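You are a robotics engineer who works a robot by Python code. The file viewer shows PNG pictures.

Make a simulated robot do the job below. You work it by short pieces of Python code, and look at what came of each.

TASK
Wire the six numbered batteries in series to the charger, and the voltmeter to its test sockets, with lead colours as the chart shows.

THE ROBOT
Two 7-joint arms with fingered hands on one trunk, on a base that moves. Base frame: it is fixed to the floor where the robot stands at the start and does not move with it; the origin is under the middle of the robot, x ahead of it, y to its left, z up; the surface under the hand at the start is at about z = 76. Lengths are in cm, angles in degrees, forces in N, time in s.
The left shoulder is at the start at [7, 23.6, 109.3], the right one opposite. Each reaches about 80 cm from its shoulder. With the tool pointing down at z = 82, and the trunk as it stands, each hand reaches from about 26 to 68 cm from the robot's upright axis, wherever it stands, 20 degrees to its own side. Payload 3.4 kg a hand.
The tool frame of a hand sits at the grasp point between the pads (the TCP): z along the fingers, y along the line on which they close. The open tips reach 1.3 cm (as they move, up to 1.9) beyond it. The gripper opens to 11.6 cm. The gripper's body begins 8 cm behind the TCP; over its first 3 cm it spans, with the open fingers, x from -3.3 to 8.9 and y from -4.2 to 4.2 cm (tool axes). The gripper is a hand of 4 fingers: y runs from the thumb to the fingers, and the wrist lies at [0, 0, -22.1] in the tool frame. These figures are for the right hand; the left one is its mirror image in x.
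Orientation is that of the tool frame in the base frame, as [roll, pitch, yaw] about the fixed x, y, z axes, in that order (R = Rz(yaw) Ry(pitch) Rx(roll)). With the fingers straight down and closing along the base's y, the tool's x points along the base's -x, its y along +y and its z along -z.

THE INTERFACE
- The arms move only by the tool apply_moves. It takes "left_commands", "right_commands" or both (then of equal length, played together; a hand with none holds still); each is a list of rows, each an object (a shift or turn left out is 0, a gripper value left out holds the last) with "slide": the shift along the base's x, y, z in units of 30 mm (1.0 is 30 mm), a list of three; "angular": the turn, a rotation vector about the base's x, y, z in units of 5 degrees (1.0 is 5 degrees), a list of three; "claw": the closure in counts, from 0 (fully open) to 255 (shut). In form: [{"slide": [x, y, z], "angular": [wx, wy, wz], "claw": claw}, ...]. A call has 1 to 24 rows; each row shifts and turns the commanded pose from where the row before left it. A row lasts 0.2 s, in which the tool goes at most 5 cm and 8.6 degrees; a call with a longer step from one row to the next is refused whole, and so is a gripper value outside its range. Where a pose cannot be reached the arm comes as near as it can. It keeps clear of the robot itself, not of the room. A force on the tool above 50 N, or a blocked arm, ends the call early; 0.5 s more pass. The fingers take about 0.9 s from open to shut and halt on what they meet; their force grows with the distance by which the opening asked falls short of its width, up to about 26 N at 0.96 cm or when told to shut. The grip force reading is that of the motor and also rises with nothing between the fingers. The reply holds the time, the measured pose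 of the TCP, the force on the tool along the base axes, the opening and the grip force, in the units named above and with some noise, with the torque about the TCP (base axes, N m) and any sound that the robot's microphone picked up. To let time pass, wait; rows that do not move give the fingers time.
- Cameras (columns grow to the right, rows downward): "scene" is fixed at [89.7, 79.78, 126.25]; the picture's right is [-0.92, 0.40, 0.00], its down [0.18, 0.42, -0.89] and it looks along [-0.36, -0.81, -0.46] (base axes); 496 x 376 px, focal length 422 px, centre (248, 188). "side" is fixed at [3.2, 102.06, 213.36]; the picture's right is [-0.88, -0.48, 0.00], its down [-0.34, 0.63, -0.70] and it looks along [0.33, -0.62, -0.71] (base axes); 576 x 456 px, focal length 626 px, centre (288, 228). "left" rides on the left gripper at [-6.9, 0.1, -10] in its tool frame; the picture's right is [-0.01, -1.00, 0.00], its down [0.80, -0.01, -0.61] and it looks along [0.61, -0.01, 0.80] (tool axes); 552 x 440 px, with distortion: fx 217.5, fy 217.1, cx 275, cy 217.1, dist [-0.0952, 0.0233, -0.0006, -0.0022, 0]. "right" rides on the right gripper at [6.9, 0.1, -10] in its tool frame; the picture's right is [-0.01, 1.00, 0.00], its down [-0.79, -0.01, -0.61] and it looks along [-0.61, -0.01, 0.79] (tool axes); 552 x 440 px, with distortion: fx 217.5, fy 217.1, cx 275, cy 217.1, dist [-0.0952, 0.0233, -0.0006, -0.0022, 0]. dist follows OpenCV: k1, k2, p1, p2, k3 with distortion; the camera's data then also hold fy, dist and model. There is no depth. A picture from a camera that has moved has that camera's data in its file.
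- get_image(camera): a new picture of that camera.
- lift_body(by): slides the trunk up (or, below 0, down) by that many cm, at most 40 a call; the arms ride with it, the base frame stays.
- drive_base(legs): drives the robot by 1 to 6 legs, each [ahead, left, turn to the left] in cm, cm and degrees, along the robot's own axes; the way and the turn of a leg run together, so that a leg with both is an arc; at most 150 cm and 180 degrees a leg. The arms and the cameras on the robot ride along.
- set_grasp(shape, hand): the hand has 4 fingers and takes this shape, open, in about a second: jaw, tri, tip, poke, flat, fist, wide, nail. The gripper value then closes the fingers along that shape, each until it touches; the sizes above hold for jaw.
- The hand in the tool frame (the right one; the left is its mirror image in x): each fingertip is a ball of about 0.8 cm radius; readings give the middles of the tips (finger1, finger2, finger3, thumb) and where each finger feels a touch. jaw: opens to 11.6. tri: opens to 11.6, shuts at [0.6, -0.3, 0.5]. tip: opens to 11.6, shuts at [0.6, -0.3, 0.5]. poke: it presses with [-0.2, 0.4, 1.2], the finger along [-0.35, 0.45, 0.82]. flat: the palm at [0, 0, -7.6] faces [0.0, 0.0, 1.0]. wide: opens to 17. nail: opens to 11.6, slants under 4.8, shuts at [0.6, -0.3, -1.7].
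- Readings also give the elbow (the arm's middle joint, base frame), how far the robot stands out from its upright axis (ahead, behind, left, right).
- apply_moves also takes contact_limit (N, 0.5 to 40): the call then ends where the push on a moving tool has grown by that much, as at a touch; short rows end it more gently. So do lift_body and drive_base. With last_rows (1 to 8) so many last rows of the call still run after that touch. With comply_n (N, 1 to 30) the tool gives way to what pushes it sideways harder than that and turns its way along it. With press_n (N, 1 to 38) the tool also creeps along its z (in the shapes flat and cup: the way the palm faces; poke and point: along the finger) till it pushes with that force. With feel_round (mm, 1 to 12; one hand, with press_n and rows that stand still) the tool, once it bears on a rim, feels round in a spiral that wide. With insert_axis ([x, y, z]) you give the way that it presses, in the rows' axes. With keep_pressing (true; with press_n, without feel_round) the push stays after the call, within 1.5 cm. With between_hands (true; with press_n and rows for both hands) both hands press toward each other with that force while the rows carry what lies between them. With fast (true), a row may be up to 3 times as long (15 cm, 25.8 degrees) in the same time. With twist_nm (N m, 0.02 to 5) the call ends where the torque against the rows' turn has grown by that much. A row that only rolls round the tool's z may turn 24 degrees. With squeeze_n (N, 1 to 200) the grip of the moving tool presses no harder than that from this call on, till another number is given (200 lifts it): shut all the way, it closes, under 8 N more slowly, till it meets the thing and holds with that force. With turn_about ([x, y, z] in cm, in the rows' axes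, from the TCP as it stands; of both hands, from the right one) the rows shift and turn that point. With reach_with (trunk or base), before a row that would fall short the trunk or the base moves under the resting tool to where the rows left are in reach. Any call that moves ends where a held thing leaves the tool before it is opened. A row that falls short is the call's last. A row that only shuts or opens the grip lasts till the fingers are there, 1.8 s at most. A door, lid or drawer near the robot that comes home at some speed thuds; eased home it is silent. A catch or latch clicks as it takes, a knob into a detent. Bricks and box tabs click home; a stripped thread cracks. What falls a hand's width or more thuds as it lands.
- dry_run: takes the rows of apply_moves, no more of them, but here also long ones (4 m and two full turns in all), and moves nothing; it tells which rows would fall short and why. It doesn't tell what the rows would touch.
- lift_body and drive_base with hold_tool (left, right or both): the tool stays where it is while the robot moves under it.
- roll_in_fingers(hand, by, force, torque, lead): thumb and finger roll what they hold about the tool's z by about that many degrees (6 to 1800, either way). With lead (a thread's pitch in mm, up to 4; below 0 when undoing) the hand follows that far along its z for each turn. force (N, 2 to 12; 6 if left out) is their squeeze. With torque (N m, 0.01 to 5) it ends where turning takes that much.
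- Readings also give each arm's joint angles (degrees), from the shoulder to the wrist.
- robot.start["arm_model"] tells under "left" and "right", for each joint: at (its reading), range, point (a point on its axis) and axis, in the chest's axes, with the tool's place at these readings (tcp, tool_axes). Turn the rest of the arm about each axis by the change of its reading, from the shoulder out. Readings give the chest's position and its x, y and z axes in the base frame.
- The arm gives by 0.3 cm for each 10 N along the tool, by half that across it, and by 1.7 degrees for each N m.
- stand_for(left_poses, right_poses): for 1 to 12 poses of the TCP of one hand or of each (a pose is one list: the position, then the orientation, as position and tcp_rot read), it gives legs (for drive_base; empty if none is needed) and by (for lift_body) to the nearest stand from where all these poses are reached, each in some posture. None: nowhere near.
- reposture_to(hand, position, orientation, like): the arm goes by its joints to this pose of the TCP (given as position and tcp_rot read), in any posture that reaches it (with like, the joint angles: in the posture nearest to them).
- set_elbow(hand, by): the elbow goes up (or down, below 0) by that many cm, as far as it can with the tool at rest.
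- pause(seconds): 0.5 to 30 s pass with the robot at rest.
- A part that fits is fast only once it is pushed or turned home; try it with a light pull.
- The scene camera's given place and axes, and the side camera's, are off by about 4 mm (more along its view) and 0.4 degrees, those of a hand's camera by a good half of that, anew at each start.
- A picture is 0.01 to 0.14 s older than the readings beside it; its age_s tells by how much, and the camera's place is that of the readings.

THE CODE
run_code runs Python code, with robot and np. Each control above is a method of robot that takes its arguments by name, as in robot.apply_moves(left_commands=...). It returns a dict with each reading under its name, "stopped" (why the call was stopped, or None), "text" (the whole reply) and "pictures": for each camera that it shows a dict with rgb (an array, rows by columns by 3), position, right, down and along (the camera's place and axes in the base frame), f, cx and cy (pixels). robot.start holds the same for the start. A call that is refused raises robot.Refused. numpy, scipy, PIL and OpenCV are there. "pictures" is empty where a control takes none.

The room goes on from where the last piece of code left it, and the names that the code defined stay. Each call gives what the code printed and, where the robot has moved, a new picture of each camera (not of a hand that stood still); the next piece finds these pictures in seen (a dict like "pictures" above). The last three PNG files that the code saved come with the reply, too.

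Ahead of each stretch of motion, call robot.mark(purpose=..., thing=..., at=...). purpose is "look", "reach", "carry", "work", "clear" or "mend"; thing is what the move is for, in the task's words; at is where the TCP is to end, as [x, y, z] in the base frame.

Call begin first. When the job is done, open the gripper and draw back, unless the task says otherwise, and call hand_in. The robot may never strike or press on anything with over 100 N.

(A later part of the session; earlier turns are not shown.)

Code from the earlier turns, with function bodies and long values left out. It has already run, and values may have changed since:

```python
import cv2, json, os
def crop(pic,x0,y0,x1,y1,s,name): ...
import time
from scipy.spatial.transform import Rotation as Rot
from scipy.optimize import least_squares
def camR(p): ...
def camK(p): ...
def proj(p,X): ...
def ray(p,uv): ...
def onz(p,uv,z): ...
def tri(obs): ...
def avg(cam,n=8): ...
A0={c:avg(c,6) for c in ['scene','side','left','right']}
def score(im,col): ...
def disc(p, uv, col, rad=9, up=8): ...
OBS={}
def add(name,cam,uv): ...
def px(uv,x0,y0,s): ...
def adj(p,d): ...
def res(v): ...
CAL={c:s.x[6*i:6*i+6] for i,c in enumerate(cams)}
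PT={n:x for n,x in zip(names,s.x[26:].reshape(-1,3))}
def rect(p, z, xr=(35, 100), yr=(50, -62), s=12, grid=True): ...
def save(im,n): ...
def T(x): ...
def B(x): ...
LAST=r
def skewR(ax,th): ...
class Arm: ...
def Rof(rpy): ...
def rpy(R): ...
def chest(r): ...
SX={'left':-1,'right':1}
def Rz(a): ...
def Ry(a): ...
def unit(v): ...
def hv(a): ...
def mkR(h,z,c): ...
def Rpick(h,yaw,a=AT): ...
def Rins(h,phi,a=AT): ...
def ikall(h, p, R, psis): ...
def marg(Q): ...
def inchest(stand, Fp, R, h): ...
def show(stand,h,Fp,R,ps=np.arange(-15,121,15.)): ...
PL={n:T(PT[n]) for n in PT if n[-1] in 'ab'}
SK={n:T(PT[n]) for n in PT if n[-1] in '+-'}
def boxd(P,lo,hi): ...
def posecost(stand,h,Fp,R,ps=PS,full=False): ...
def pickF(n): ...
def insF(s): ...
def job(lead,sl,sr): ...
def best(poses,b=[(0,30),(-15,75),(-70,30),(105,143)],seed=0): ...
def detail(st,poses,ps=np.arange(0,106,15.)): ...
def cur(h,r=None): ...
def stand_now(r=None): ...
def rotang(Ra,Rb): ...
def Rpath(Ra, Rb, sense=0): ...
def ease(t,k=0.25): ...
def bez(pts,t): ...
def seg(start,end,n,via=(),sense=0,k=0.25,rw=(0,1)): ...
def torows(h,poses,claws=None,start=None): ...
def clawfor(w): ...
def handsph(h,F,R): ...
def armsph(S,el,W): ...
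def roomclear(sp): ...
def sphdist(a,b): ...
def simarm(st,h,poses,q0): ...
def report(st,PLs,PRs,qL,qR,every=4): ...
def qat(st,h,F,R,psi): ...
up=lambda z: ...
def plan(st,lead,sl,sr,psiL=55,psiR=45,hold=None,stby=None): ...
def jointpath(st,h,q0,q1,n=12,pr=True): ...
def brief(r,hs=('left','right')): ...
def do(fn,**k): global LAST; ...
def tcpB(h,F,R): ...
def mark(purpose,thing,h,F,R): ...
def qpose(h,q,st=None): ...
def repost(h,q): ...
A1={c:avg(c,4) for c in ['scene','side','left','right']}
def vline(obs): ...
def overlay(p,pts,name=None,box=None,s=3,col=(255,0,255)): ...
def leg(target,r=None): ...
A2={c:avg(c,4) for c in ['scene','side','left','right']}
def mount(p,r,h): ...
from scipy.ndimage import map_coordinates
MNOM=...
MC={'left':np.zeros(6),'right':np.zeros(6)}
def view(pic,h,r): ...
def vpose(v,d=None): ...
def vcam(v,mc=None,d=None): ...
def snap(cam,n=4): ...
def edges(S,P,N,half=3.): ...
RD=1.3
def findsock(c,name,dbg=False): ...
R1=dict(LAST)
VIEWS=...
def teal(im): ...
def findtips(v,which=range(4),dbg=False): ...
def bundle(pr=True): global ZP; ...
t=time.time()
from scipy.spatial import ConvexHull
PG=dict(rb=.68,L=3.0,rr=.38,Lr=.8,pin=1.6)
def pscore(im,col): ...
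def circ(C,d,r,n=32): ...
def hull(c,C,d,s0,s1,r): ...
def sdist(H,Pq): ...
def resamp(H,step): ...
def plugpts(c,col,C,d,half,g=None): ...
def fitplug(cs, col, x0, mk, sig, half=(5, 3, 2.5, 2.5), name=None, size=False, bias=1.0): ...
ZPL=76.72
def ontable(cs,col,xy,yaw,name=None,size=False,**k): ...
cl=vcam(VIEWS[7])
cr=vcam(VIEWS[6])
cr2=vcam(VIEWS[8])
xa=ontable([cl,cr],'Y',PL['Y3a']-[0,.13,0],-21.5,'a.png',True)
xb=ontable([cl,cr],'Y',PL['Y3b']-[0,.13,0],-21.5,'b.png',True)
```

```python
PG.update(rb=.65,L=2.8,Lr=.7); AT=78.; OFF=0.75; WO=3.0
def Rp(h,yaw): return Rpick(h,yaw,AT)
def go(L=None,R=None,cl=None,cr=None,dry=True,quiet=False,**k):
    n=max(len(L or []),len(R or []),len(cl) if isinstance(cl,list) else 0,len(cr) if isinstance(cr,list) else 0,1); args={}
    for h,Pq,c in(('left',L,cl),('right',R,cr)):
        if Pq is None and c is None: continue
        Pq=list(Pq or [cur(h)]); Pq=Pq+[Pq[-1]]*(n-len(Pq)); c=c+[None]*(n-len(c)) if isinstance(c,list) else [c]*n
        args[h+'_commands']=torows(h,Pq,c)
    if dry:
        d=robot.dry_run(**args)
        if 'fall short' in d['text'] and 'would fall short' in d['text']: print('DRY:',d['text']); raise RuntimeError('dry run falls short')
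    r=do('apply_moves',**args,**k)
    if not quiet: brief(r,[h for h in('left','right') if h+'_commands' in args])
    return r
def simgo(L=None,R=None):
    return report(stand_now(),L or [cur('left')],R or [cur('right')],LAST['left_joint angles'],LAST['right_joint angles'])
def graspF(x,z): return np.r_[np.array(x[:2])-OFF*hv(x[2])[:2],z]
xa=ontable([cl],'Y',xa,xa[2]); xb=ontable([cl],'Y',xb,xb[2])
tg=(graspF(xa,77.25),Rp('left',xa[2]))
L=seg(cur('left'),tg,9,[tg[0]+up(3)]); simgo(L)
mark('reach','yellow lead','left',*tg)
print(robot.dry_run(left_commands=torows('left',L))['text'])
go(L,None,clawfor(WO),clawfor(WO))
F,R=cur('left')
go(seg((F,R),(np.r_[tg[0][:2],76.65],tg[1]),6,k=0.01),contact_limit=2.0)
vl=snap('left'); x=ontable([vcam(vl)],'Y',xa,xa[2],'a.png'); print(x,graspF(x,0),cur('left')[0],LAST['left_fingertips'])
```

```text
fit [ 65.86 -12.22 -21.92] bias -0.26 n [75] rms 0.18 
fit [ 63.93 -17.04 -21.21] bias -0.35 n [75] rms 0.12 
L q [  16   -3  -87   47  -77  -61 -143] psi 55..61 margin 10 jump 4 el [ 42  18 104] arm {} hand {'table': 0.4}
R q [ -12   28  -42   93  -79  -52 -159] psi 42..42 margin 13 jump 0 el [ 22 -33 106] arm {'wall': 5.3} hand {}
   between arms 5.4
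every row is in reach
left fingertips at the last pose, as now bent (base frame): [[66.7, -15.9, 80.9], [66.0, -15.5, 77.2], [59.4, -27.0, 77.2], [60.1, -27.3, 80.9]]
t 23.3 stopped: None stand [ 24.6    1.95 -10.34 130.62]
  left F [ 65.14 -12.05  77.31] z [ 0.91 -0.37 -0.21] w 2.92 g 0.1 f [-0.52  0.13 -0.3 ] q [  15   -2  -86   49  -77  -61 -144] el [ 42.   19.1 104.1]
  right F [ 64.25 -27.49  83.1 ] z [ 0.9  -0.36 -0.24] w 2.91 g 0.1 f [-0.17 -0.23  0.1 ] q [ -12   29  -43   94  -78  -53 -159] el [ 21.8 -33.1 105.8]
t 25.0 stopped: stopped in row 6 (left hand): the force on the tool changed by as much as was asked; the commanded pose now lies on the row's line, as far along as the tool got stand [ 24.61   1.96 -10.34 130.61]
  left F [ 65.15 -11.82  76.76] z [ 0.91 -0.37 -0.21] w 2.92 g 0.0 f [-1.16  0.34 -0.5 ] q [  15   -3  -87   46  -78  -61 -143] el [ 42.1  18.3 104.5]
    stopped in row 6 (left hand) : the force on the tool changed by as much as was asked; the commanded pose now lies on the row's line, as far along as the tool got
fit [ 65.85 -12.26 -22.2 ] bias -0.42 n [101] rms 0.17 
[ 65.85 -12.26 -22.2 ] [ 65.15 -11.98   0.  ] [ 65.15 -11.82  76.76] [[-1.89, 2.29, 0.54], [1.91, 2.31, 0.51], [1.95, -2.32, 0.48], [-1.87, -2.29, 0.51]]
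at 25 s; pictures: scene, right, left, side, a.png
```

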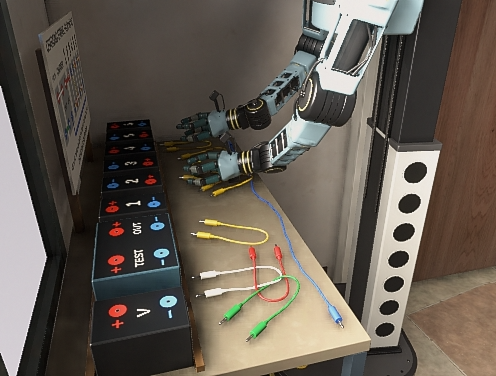

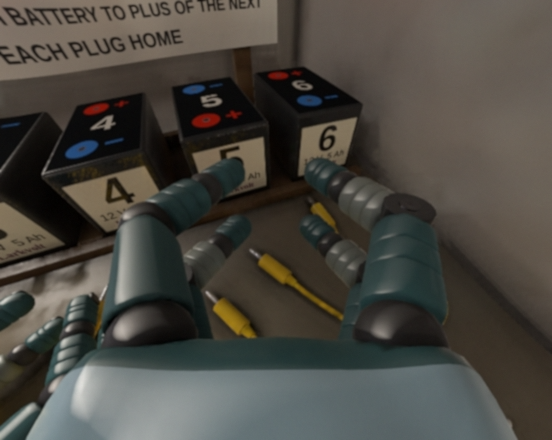

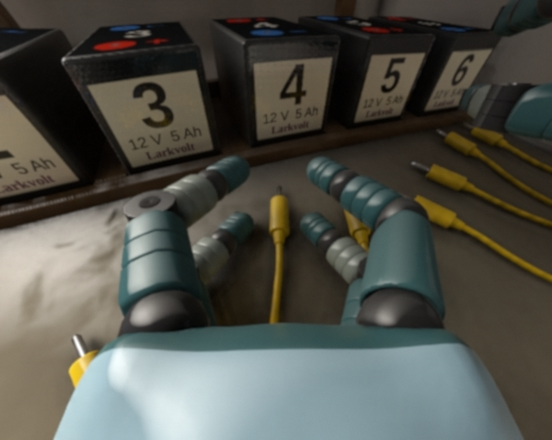

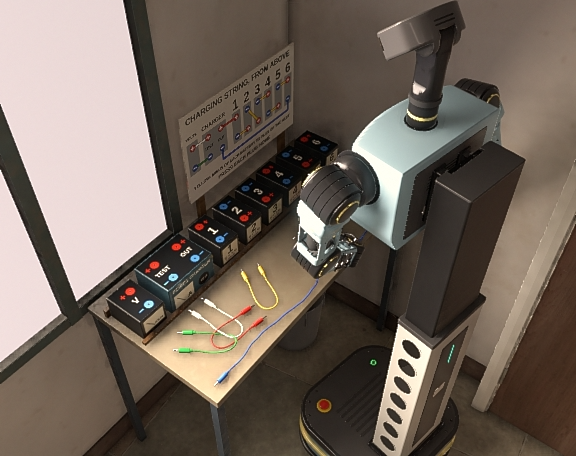

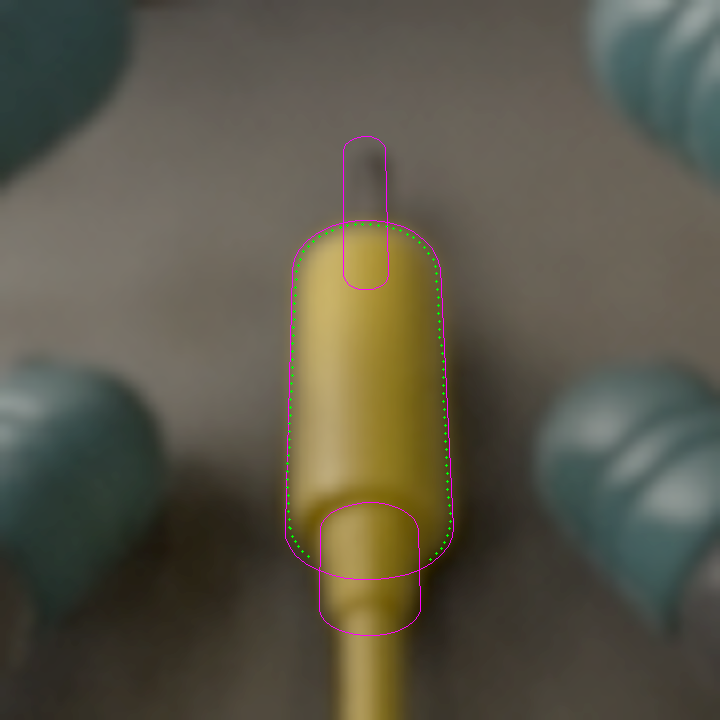

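```python
ZPL=76.66; WG=0.4
go(None,None,[clawfor(WG)]*2,None)
print(LAST['text'])
vl=snap('left'); x=ontable([vcam(vl)],'Y',xa,xa[2],'a.png'); print(x,graspF(x,0),cur('left')[0])
crop(vl['pic'],190,120,370,300,6,'b.png')
```

```text
t 27.0 stopped: None stand [ 24.58   1.96 -10.34 130.62]
  left F [ 65.15 -11.86  76.81] z [ 0.91 -0.37 -0.21] w 0.97 g 15.6 f [ 0.27 -0.03  0.59] q [  15   -3  -87   46  -78  -61 -143] el [ 42.1  18.3 104.5]
    left_touch : [None, [2.02, 0.54, 0.41], [1.9, -0.57, 0.42], None]
time: 27.0
left_position: [62.68, -21.08, 78.77]
left_tcp_rot: [-179.2, 77.9, 150.5]
left_ft_force: [0.4, 0.1, 0.6]
left_mean force: [0.26, -0.07, 0.59]
left_wrist_torque: [-0.01, -0.04, 0.0]
left_width: 0.97
left_gripper_force: 15.6
left_shape: jaw
left_fingertips: [[-1.92, 0.33, 0.05], [1.94, 1.14, 0.37], [1.91, -1.14, 0.47], [-1.91, -0.74, 0.17]]
left_touch: [-, [2.02, 0.54, 0.41], [1.9, -0.57, 0.42], -]
left_joint angles: [15.3, -3.2, -86.9, 46.2, -78.0, -61.4, -142.7]
left_elbow: [44.32, 12.03, 104.5]
right_position: [59.6, -36.42, 85.08]
right_tcp_rot: [-179.6, -76.0, -30.7]
right_ft_force: [0.2, -0.6, 0.5]
right_mean force: [0.01, -0.06, -0.1]
right_wrist_torque: [0.0, 0.01, 0.02]
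right_width: 2.91
right_gripper_force: 0.1
right_shape: jaw
right_fingertips: [[1.85, 2.34, 0.51], [-1.88, 2.32, 0.53], [-1.93, -2.25, 0.52], [1.9, -2.3, 0.51]]
right_joint angles: [-12.5, 28.9, -42.6, 93.9, -78.2, -52.6, -159.2]
right_elbow: [16.91, -36.09, 105.82]
left joints allow a turn about the tool's z of: [30.0, -310.0]
trunk travel left (down, up): [-81.2, 12.8]
robot x, y, heading: [24.65, -1.49, -18.8]
stands out: [47.1, 26.3, 29.0, 42.9]
chest position: [24.61, -1.61, 130.62]
chest axes: [[0.9476, -0.3195, -0.0011], [0.3195, 0.9476, 0.0008], [0.0008, -0.0011, 1.0]]
fit [ 65.81 -12.18 -18.52] bias -0.33 n [67] rms 0.21 
[ 65.81 -12.18 -18.52] [ 65.1  -11.94   0.  ] [ 65.15 -11.86  76.81]
at 27 s; pictures: scene, left, side, a.png, b.png
```

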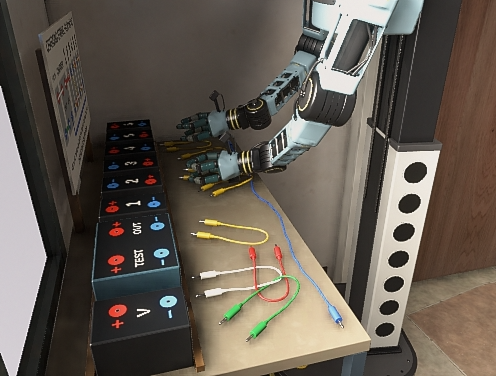

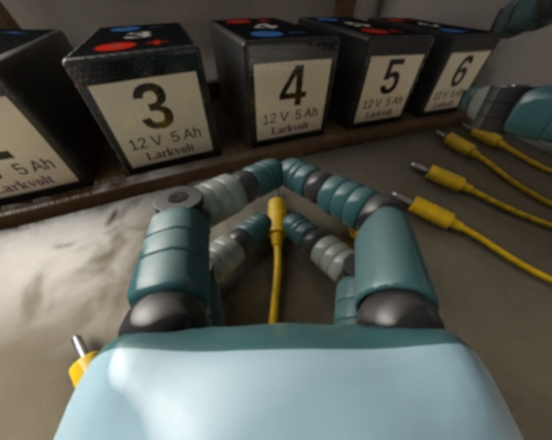

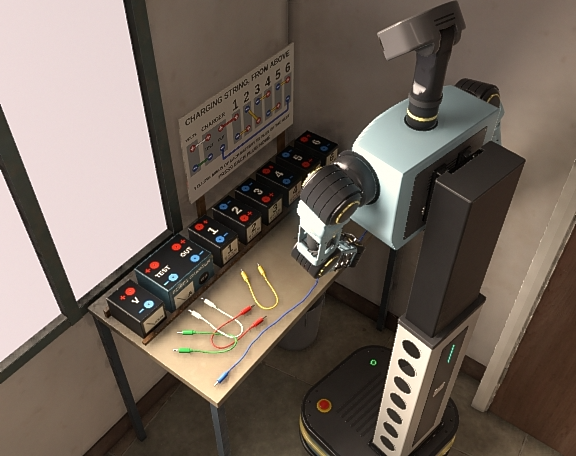

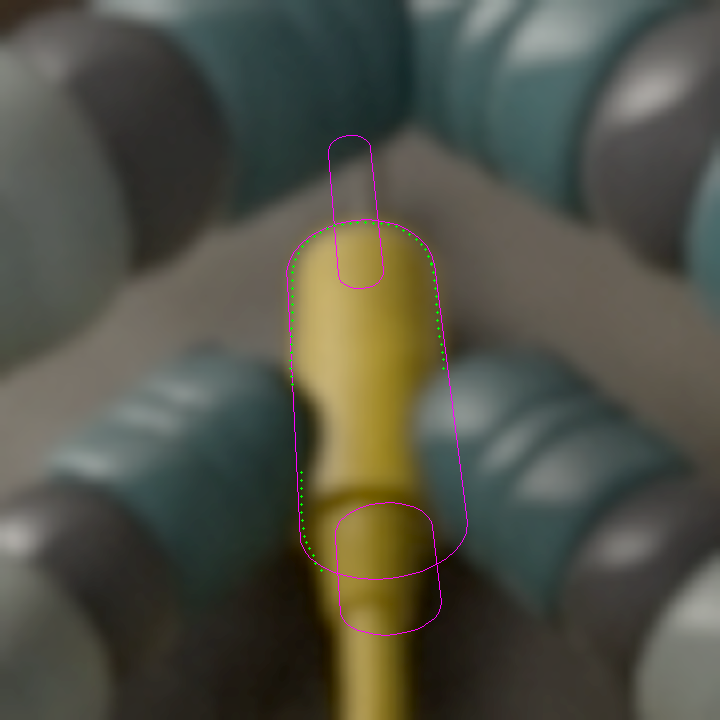

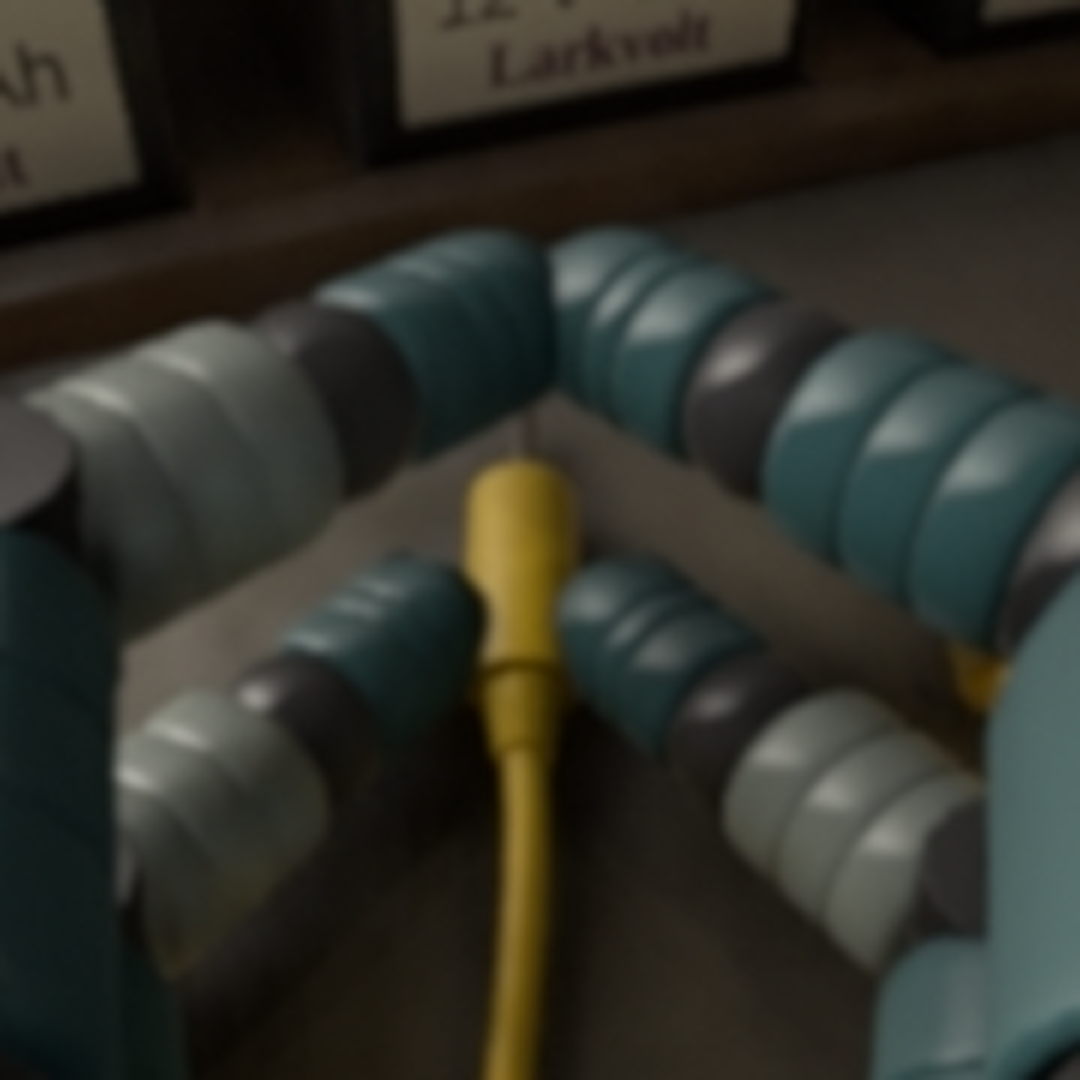

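```python
def inhand_from_table(h,x):
    F,R=cur(h); return R.T@(np.array([x[0],x[1],ZPL])-F),R.T@hv(x[2])
IH={'left':inhand_from_table('left',[65.83,-12.21,-21.5])}; print(IH)
VG=vl
def hold(pose,n): return [pose]*n
F,R=cur('left'); d=hv(xa[2]); nn=hv(xa[2]+90)
L2=(F+9.5*nn-3*d+up(5),R)
R2=(graspF(xb,80.8)-1*hv(xb[2]),Rp('right',xb[2]))
L=seg((F,R),L2,10,[F+up(5)]); Rr=hold(cur('right'),4)+seg(cur('right'),R2,9,[R2[0]+up(2)])
simgo(L,Rr)
mark('reach','yellow lead','right',*R2)
go(L,Rr)
vl=snap('left'); vr=snap('right')
x=ontable([vcam(vr)],'Y',xb,xb[2],'a.png'); print(x,xb)
crop(vl['pic'],190,120,370,300,5,'b.png'); crop(avg('scene',3),150,110,290,220,8,'c.png')
```

```text
{'left': (array([-0.02, -0.07,  0.78]), array([-0.21,  0.01,  0.98]))}
L q [  13   25  -84   83  -74  -61 -154] psi 61..65 margin 16 jump 6 el [ 43  31 105] arm {} hand {'table': 0.2}
R q [ -10   14  -52   80  -90  -62 -156] psi 42..30 margin 11 jump 3 el [ 23 -26 104] arm {'wall': 5.3} hand {}
   between arms 5.3
t 30.6 stopped: None stand [ 24.56   2.02 -10.34 130.48]
  left F [65.86 -1.94 81.88] z [ 0.91 -0.37 -0.21] w 0.98 g 15.9 f [-0.15 -0.33 -0.4 ] q [  12   25  -84   84  -74  -62 -154] el [ 42.9  31.9 105.4]
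  right F [ 62.35 -16.15  80.96] z [ 0.91 -0.35 -0.21] w 2.91 g 0.1 f [ 0.04  0.41 -0.1 ] q [ -11   14  -52   81  -90  -62 -156] el [ 23.  -26.  103.7]
    left_touch : [None, [2.08, 0.58, 0.47], [2.07, -0.57, 0.4], None]
fit [ 64.36 -16.26 -49.44] bias -0.14 n [81] rms 0.17 
[ 64.36 -16.26 -49.44] [ 63.93 -17.04 -21.21]
at 31 s; pictures: scene, right, left, side, a.png, b.png, c.png
```

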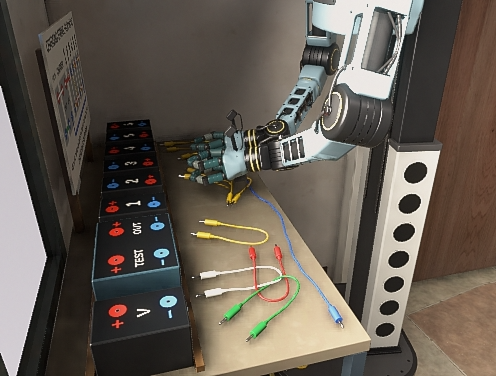

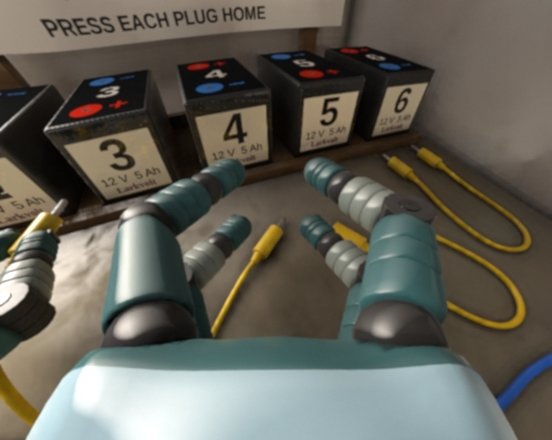

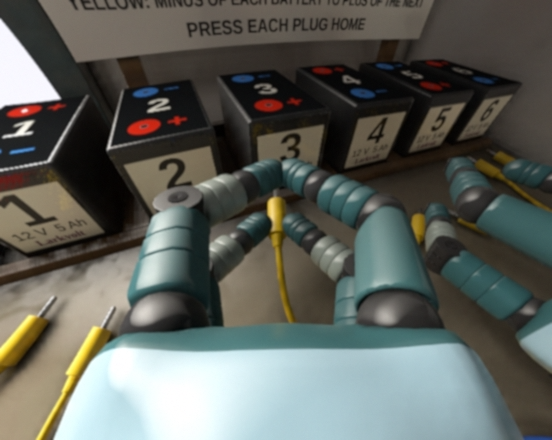

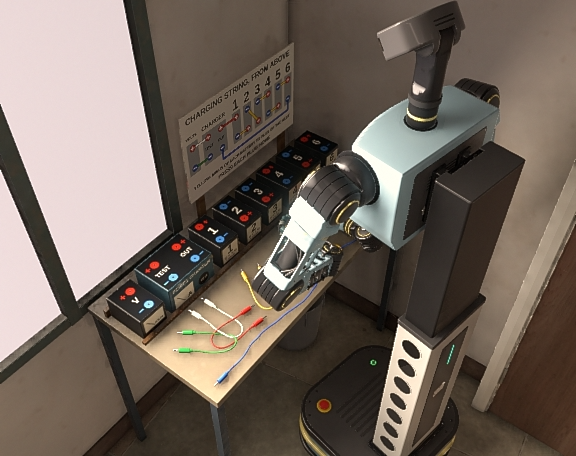

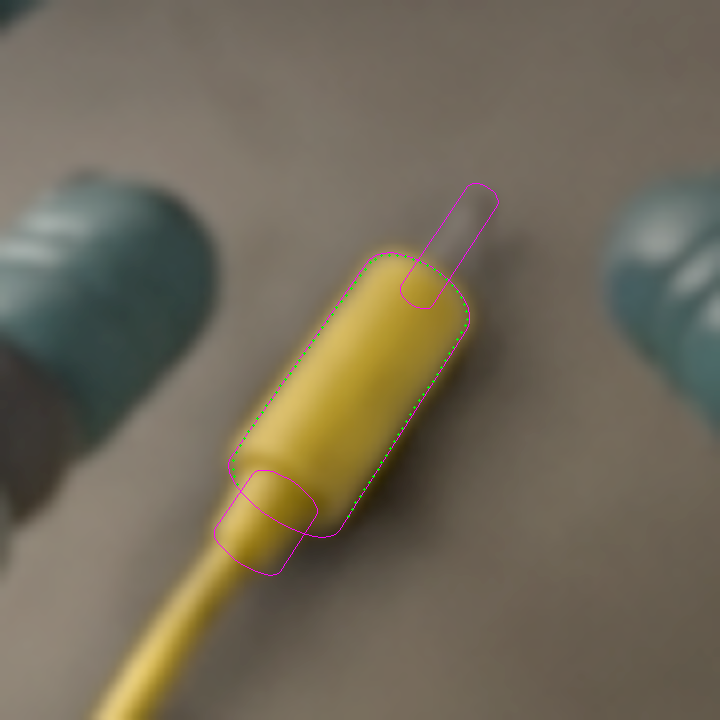

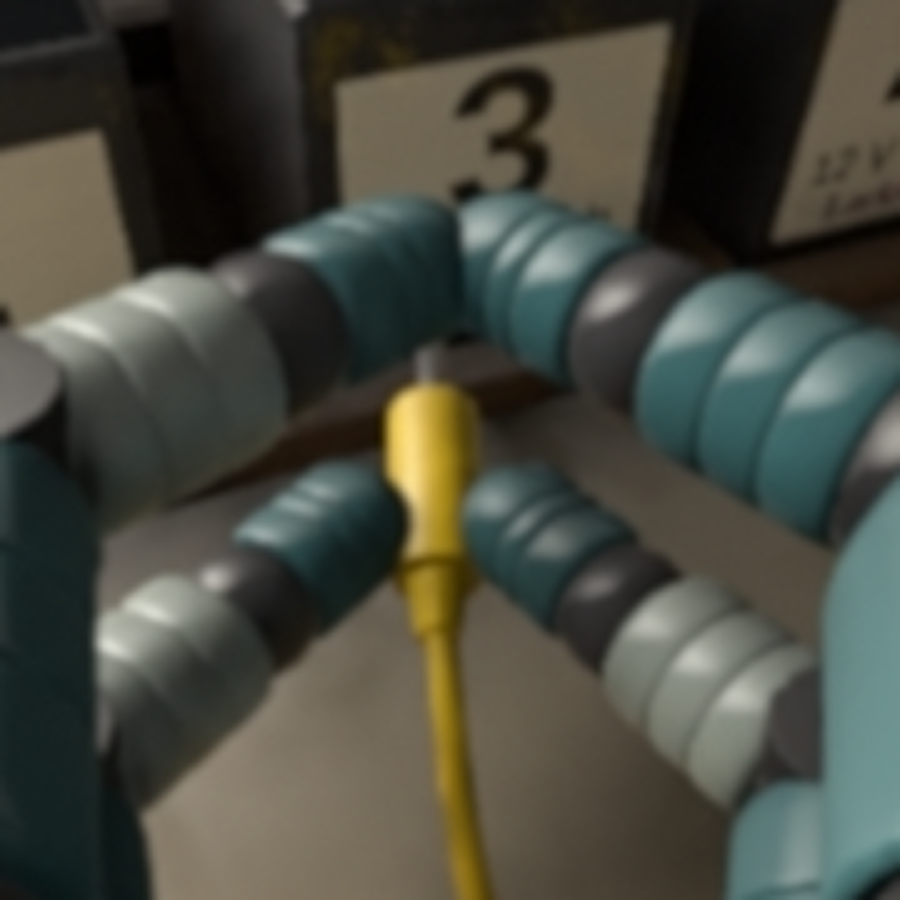

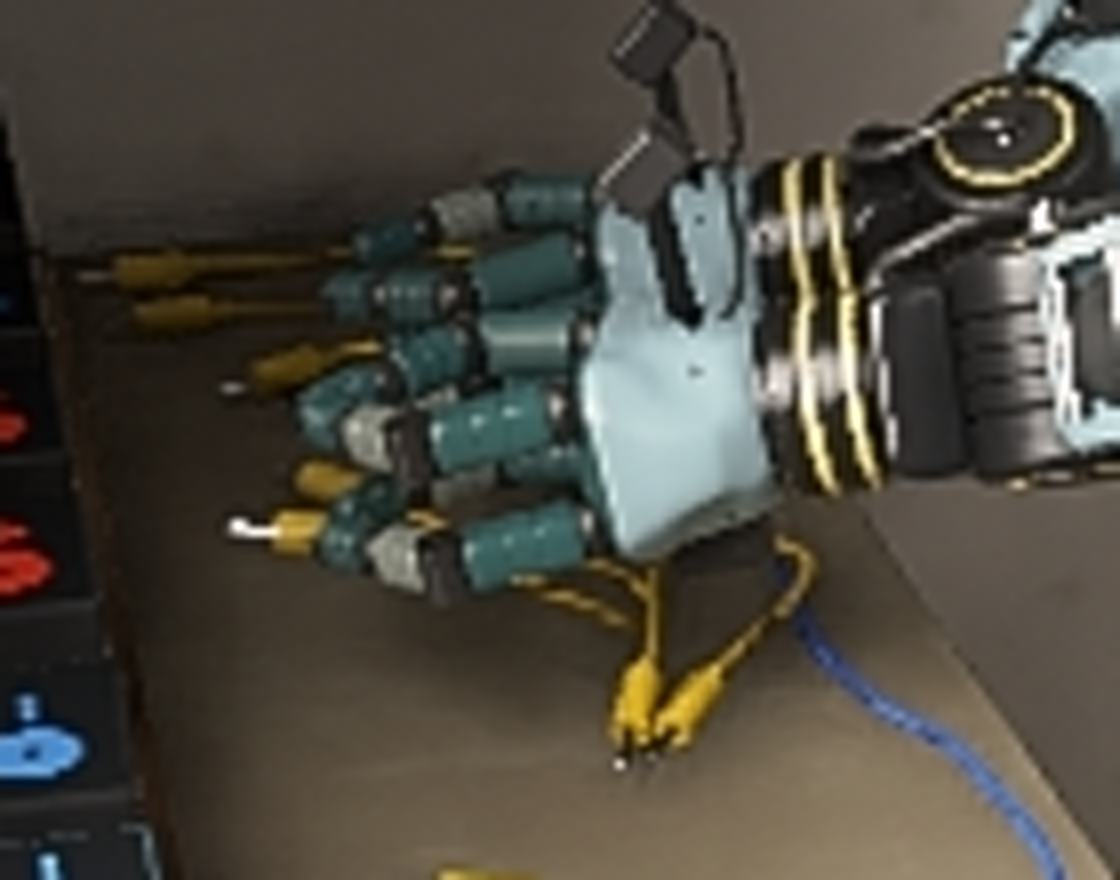

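```python
vs=snap('scene',6); vd=snap('side',4)
def gam(im,g=.7): return (255*(im/255.)**g).astype(np.uint8)
crop(gam(vs['pic']['rgb']),190,150,280,215,14,'a.png')
crop(gam(vl['pic']['rgb']),0,200,552,440,2.6,'b.png')
crop(gam(vr['pic']['rgb']),0,160,552,440,2.6,'c.png')
print(T(onz(vcam(vl),[(28,337),(88,350),(55,298),(113,308)],ZPL)))
```

```text
[[66.71 16.17 76.66]
 [64.35 12.11 76.66]
 [69.19 15.07 76.66]
 [66.79 10.62 76.66]]
at 31 s; pictures: a.png, b.png, c.png
```

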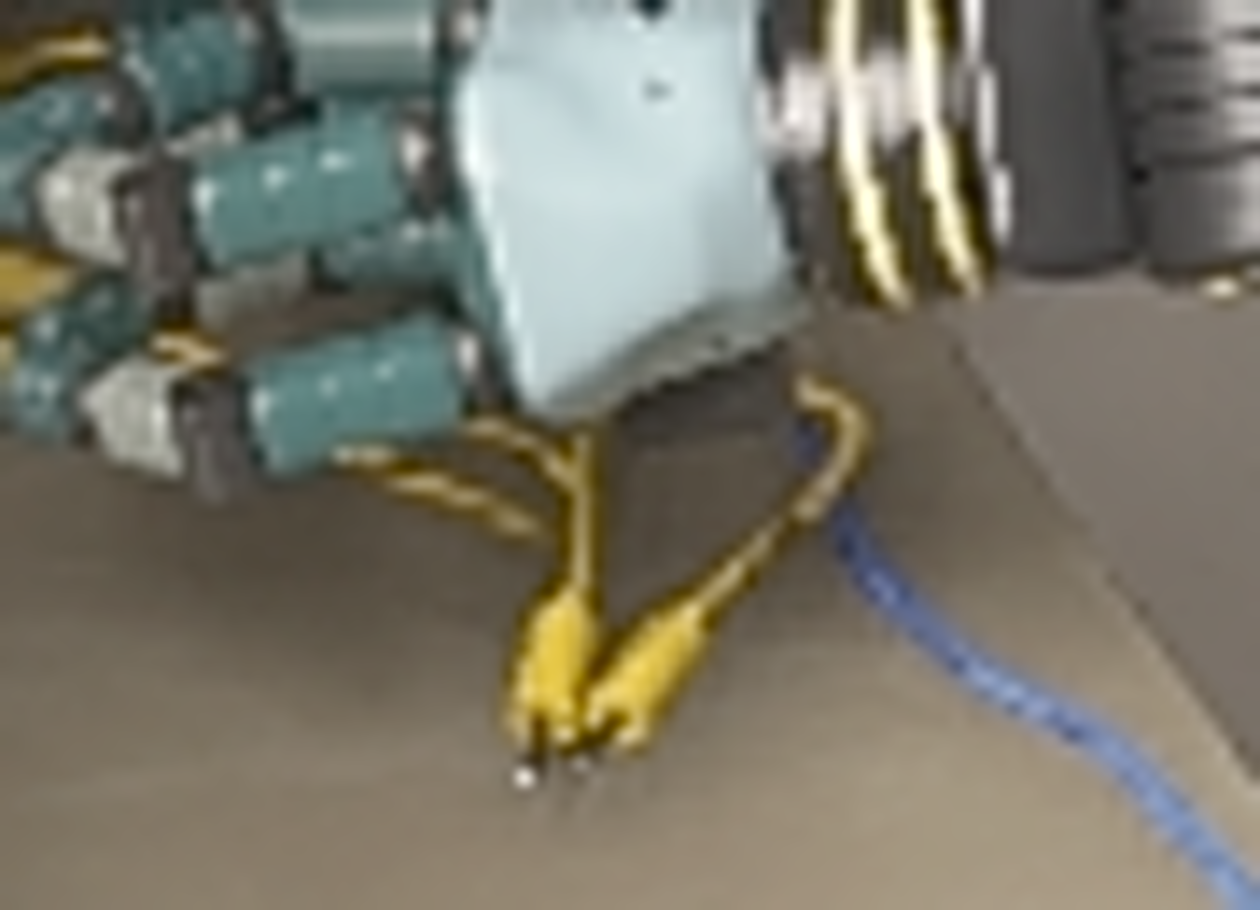

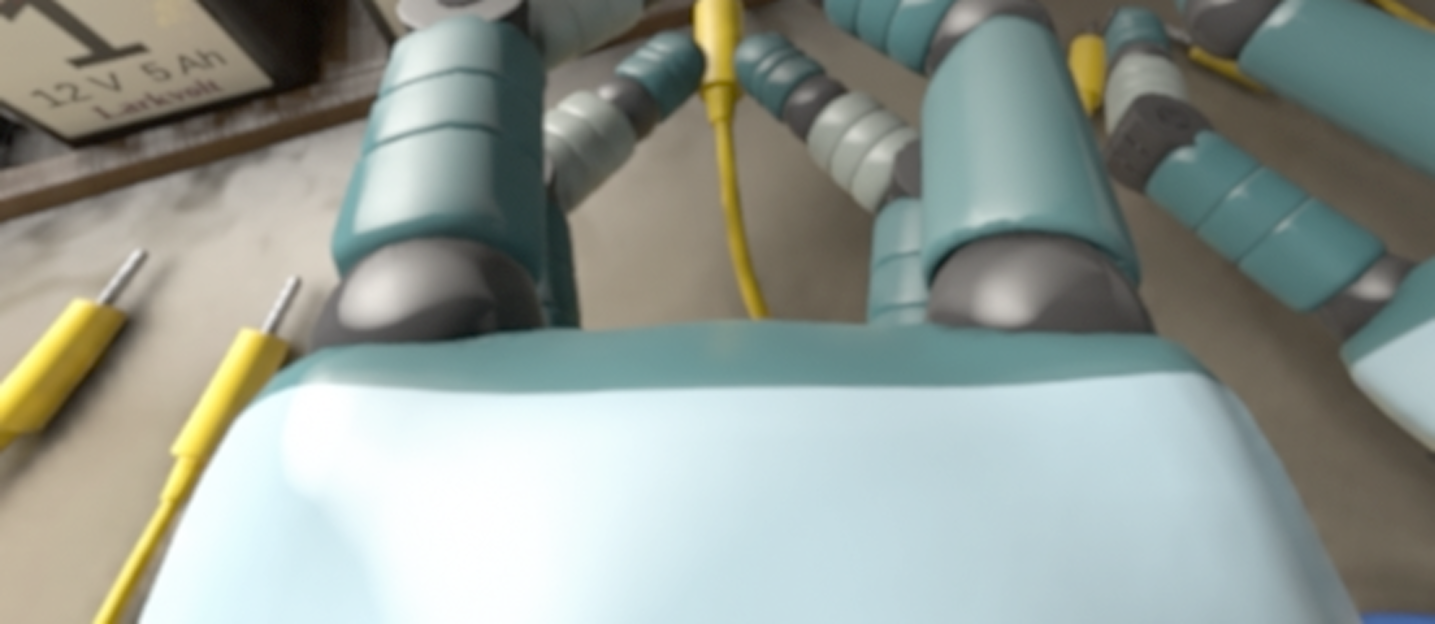

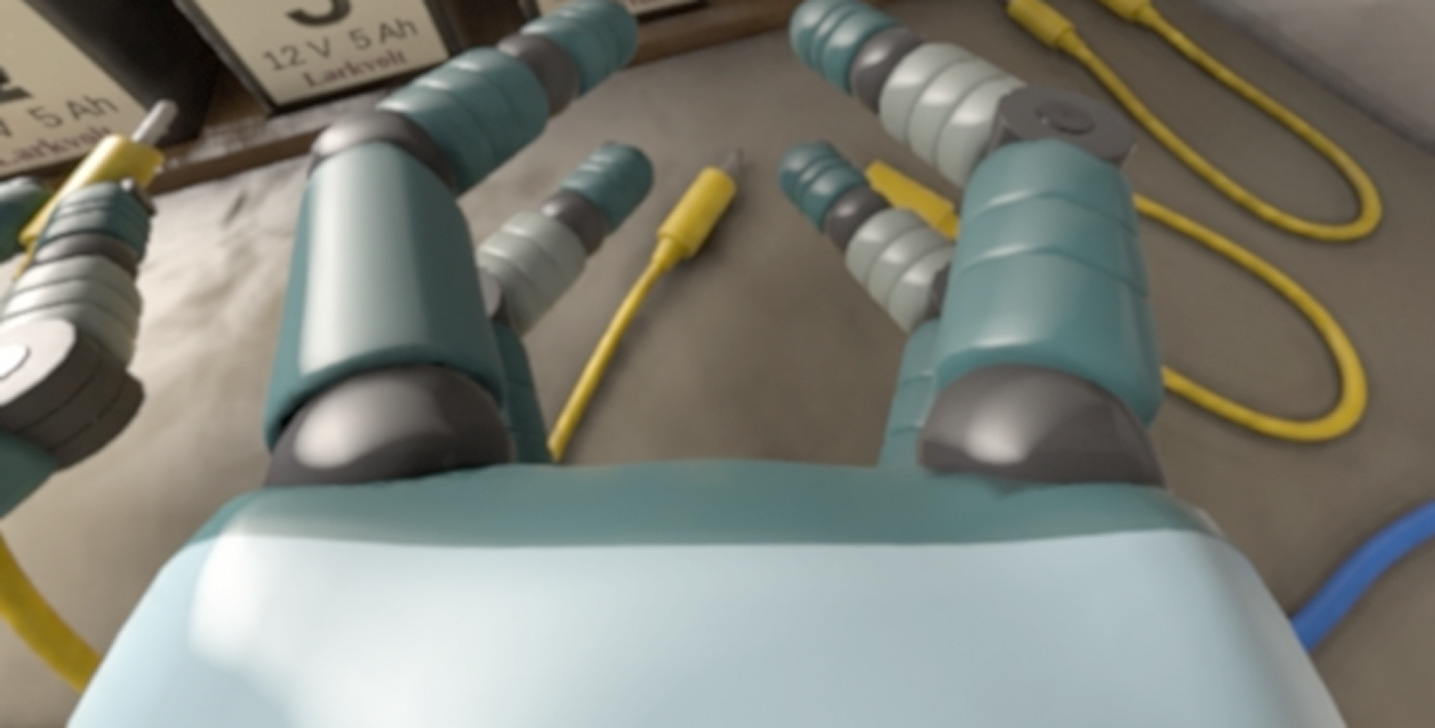

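```python
xb=x
L2=(np.array([67.5,-4.3,82.]),Rp('left',-41))
R2=(graspF(xb,79.8)-.5*hv(-46),Rp('right',-46))
L=seg(cur('left'),L2,7); Rr=seg(cur('right'),R2,7)
simgo(L,Rr)
simgo(L+[L[-1]]*3,Rr+seg(R2,(graspF(xb,76.8),Rp('right',-49)),3))
go(L,Rr)
vr=snap('right'); xb=ontable([vcam(vr)],'Y',xb,xb[2],'a.png'); print(xb)
```

```text
L q [  22   31  -88   83  -82  -43 -144] psi 65..77 margin 18 jump 3 el [ 47  34 107] arm {} hand {}
R q [  -1  -10  -46   54  -90  -81 -151] psi 29..15 margin 13 jump 5 el [ 30 -16 104] arm {} hand {'table': 3.0}
   between arms 0.1
L q [  22   31  -88   83  -82  -43 -144] psi 65..77 margin 18 jump 3 el [ 47  34 107] arm {} hand {}
R q [   8  -17  -44   30  -89  -83 -139] psi 29..16 margin 5 jump 9 el [ 34 -14 106] arm {} hand {'table': -0.1}
   between arms 0.0
t 32.7 stopped: None stand [ 24.59   2.13 -10.34 130.53]
  left F [67.58 -4.33 81.72] z [ 0.74 -0.64 -0.21] w 0.96 g 15.9 f [-0.2   0.68 -0.2 ] q [  22   30  -89   83  -82  -44 -144] el [ 46.5  33.3 107. ]
  right F [ 63.61 -15.36  79.76] z [ 0.68 -0.7  -0.2 ] w 2.92 g 0.1 f [ 0.42 -0.14 -0.4 ] q [   2   -7  -53   54  -84  -84 -151] el [ 30.8 -17.6 103.9]
    left_touch : [None, [2.08, 0.49, 0.4], [2.21, -0.55, 0.48], None]
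fit [ 64.36 -16.26 -49.44] bias 0.00 n [0] rms 0.00 
[ 64.36 -16.26 -49.44]
at 33 s; pictures: scene, right, left, side, a.png
```

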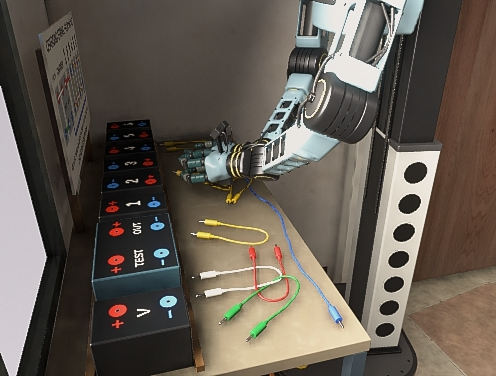

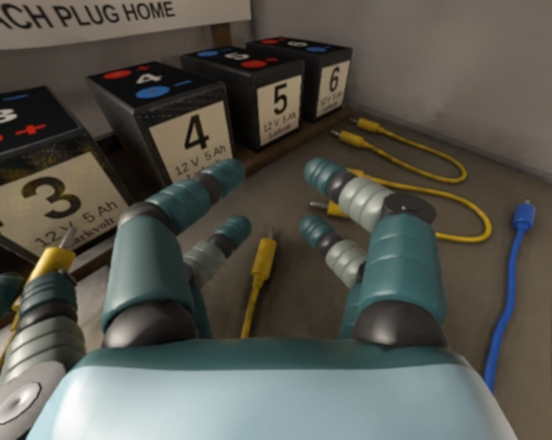

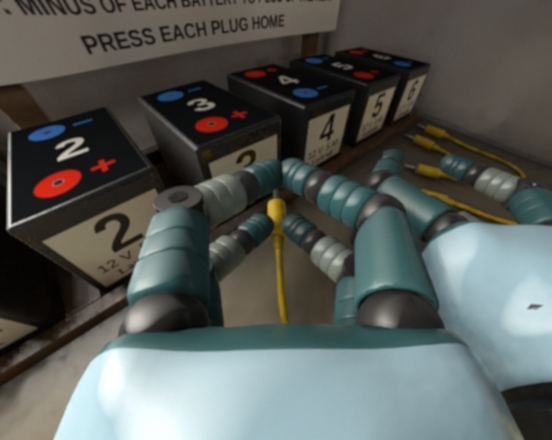

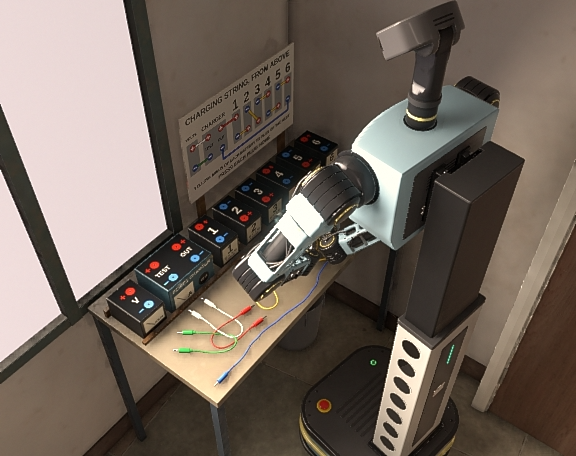

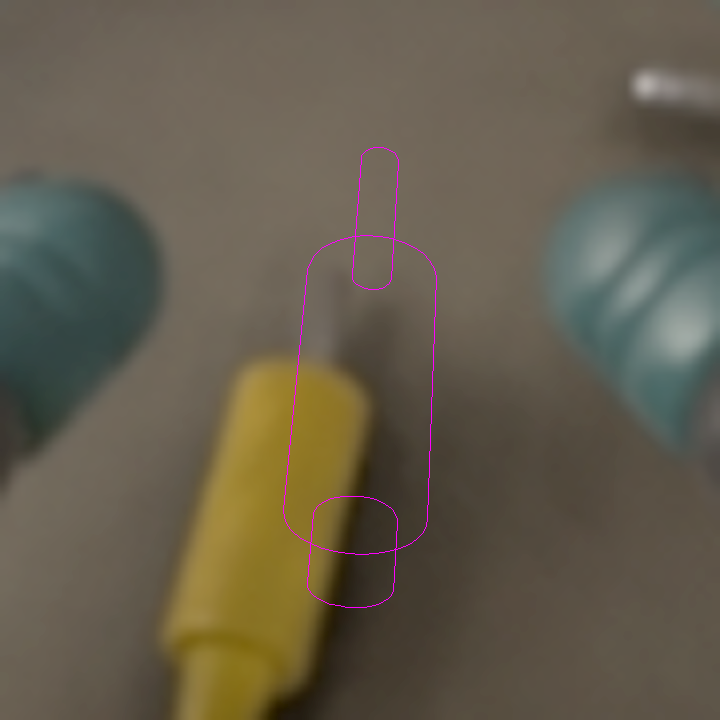

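```python
def coarse(c,col,x0,rng=4.,ya=45):
    S=pscore(c['rgb'],col).astype(np.float32); best=None
    ins=np.array([[a,b] for a in np.linspace(-1.2,1.2,5) for b in(-.4,0,.4)]+[[-1.9,0],[-2.6,0]]); out=np.array([[a,b] for a in np.linspace(-1.2,1.2,4) for b in(-1.15,1.15)]+[[2.6,.5],[2.6,-.5],[2.9,0],[-2.7,.75],[-2.7,-.75]])
    g=np.arange(-rng,rng+.01,.2); XY=np.stack(np.meshgrid(g,g),-1).reshape(-1,2)+x0[:2]
    for y in np.arange(x0[2]-ya,x0[2]+ya+1,5):
        M=Rz(y)[:2,:2]
        def sm(o):
            Q=(XY[:,None]+(o@M.T)[None]).reshape(-1,2); uv=proj(c,B(np.c_[Q,np.full(len(Q),ZPL+.1)])); return map_coordinates(S,uv.T[::-1],order=1,mode='constant').reshape(len(XY),-1).mean(1)
        s=sm(ins)-sm(out); i=np.argmax(s)
        if best is None or s[i]>best[0]: best=(s[i],np.r_[XY[i],y])
    return best[1]
def locate(cs,col,x0,name='a.png',rng=3.,ya=45):
    x=coarse(cs[0],col,np.array(x0,float),rng,ya); return ontable(cs,col,x,x[2],name)
xb=locate([vcam(vr)],'Y',xb); print(xb)
print(T(onz(vcam(vs),[px((555,665),190,150,14),px((655,670),190,150,14),px((522,778),190,150,14),px((580,765),190,150,14)],ZPL)))
st=stand_now()
for dz in(0,-3,-6):
  for yw in(-57,-52,-47):
    s2=st+[0,0,0,dz]; sc,q,el,W=posecost(s2,'right',graspF(xb,76.8),Rp('right',yw),np.array([15,30,45.]),True)
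    print(dz,yw,None if q is None else (np.round(q[1]).astype(int),np.round(W,1),sc),round(sphdist(handsph('left',*cur('left')),handsph('right',graspF(xb,76.8),Rp('right',yw))),1))
```

```text
fit [ 63.98 -14.61 -57.21] bias -0.35 n [97] rms 0.12 
[ 63.98 -14.61 -57.21]
[[57.79  1.72 76.66]
 [56.13  2.37 76.66]
 [59.25  5.51 76.66]
 [58.19  5.34 76.66]]
0 -57 None -3.4
0 -52 None -2.0
0 -47 (array([  11,  -16,  -58,   28,  -76,  -86, -138]), array([48.7,  1.9, 83.4]), array([3.35, 3.67, 3.18])) -0.4
-3 -57 (array([  14,  -19,  -58,   30,  -69,  -95, -141]), array([51.7,  4.3, 83.4]), array([-0.89, -0.62, -1.37])) -3.4
-3 -52 (array([  10,  -13,  -59,   41,  -72,  -92, -146]), array([50.2,  3.2, 83.4]), array([6.51, 7.  , 5.93])) -2.0
-3 -47 (array([   6,   -8,  -60,   49,  -75,  -89, -149]), array([48.7,  1.9, 83.4]), array([10.66, 11.85, 11.48])) -0.4
-6 -57 (array([  10,  -12,  -60,   49,  -69,  -99, -151]), array([51.7,  4.3, 83.4]), array([7.01, 7.51, 5.94])) -3.4
-6 -52 (array([   7,   -8,  -60,   56,  -72,  -95, -154]), array([50.2,  3.2, 83.4]), array([10.73, 12.  , 11.43])) -2.0
-6 -47 (array([   4,   -4,  -60,   62,  -75,  -91, -156]), array([48.7,  1.9, 83.4]), array([13.91, 15.57, 17.13])) -0.4
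at 33 s; pictures: a.png
```

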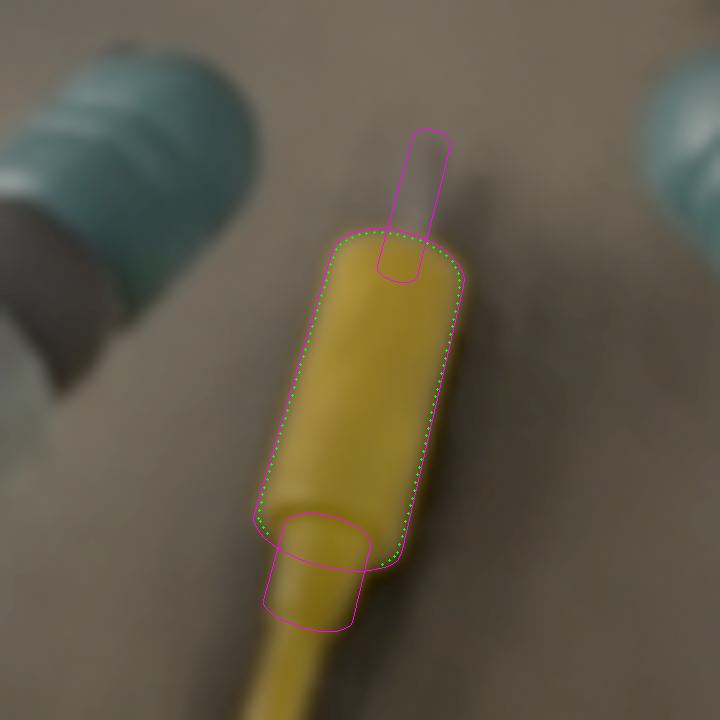

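```python
F,R=cur('left')
L2=(F+[0,0,0],Rpick('left',-41,AT-17))
R2=(graspF(xb,77.9),Rp('right',-53))
L=seg((F,R),L2,6); Rr=hold(cur('right'),1)+seg(cur('right'),R2,6,[R2[0]+up(2)])
R3=(graspF(xb,76.8),R2[1])
print(robot.dry_run(left_commands=torows('left',L+[L[-1]]*3),right_commands=torows('right',Rr+seg(R2,R3,2)))['text'])
for dz in(0,-4,-5):
    print(dz); report(stand_now()+[0,0,0,dz],L,Rr+seg(R2,R3,2),LAST['left_joint angles'],LAST['right_joint angles']) if dz else None
```

```text
right hand would fall short: row 3, 4, 5, 6, 8, 9 (row 3: the arm would meet the robot's body; short by 0.5 cm and 1.0 degrees; the last pose is in reach with the trunk moved by -10.0 cm; with reach_with the robot looks for a place from which the rows are in reach)
left fingertips at the last pose, as now bent (base frame): [[67.8, -14.9, 85.4], [66.7, -13.5, 82.0], [65.6, -14.5, 82.0], [66.6, -16.0, 85.3]]
right fingertips at the last pose, as now bent (base frame): [[59.1, -24.9, 80.4], [58.7, -24.2, 76.7], [62.8, -22.0, 76.7], [63.2, -22.7, 80.4]]
0
-4
L q [  51   34 -112  104  -32  -50 -166] psi 76..98 margin 4 jump 11 el [ 56  34 111] arm {} hand {}
R q [   5  -15  -49   45  -83  -90 -149] psi 22..18 margin 8 jump 14 el [ 33 -14 101] arm {'table': 7.3} hand {'table': -0.1}
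   between arms -0.7
-5
L q [  53   35 -113  106  -30  -51 -166] psi 76..99 margin 4 jump 14 el [ 56  34 110] arm {} hand {}
R q [   4  -14  -49   50  -83  -90 -152] psi 21..17 margin 9 jump 17 el [ 32 -14 100] arm {'table': 6.9} hand {'table': -0.1}
   between arms -0.7
at 34 s; pictures: scene, left, side
```

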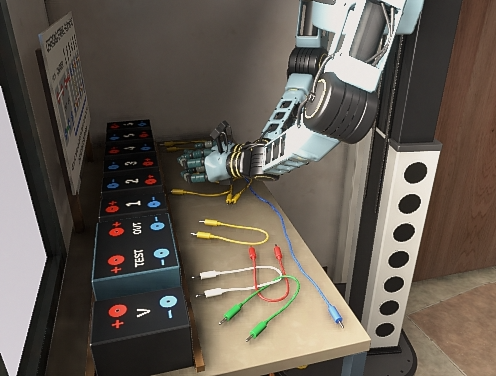

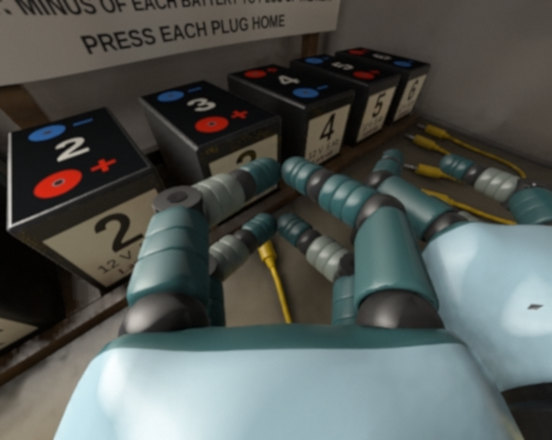

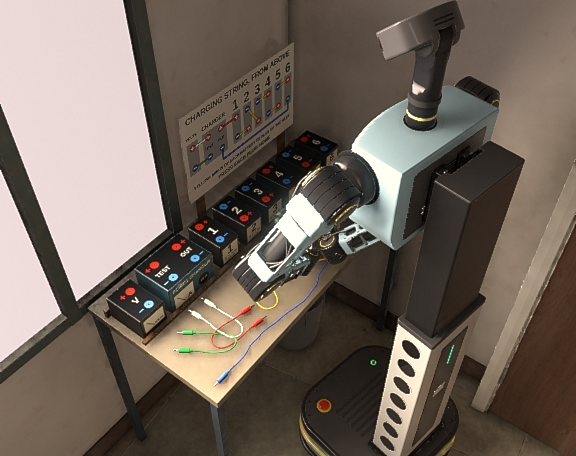

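```python
print(LAST['left_fingertips'],LAST['left_touch'],VG['tips'].tolist(),vl['tips'].tolist())
vs=snap('scene',6); v2=snap('left'); v3=snap('right')
crop(gam(vs['pic']['rgb']),150,150,280,225,10,'a.png')
crop(gam(vr['pic']['rgb']),0,200,130,400,6,'b.png')
xa=locate([vcam(v2),vcam(vs)],'Y',[68.5,-4,-25],'c.png'); xb=locate([vcam(v3)],'Y',xb,None)
print(xa,xb)
```

```text
[[-1.92, 0.33, 0.05], [1.89, 0.96, 0.39], [1.88, -0.98, 0.38], [-1.91, -0.74, 0.17]] [None, [2.08, 0.49, 0.4], [2.21, -0.55, 0.48], None] [[-1.92, 0.33, 0.05], [1.94, 1.14, 0.37], [1.91, -1.14, 0.47], [-1.91, -0.74, 0.17]] [[-1.92, 0.33, 0.05], [1.94, 1.14, 0.37], [1.91, -1.14, 0.47], [-1.91, -0.74, 0.17]]
fit [ 68.29  -4.01 -32.06] bias -0.39 n [67, 22] rms 0.39 
fit [ 64.14 -14.39 -53.48] bias -0.31 n [98] rms 0.15 
[ 68.29  -4.01 -32.06] [ 64.14 -14.39 -53.48]
at 34 s; pictures: a.png, b.png, c.png
```

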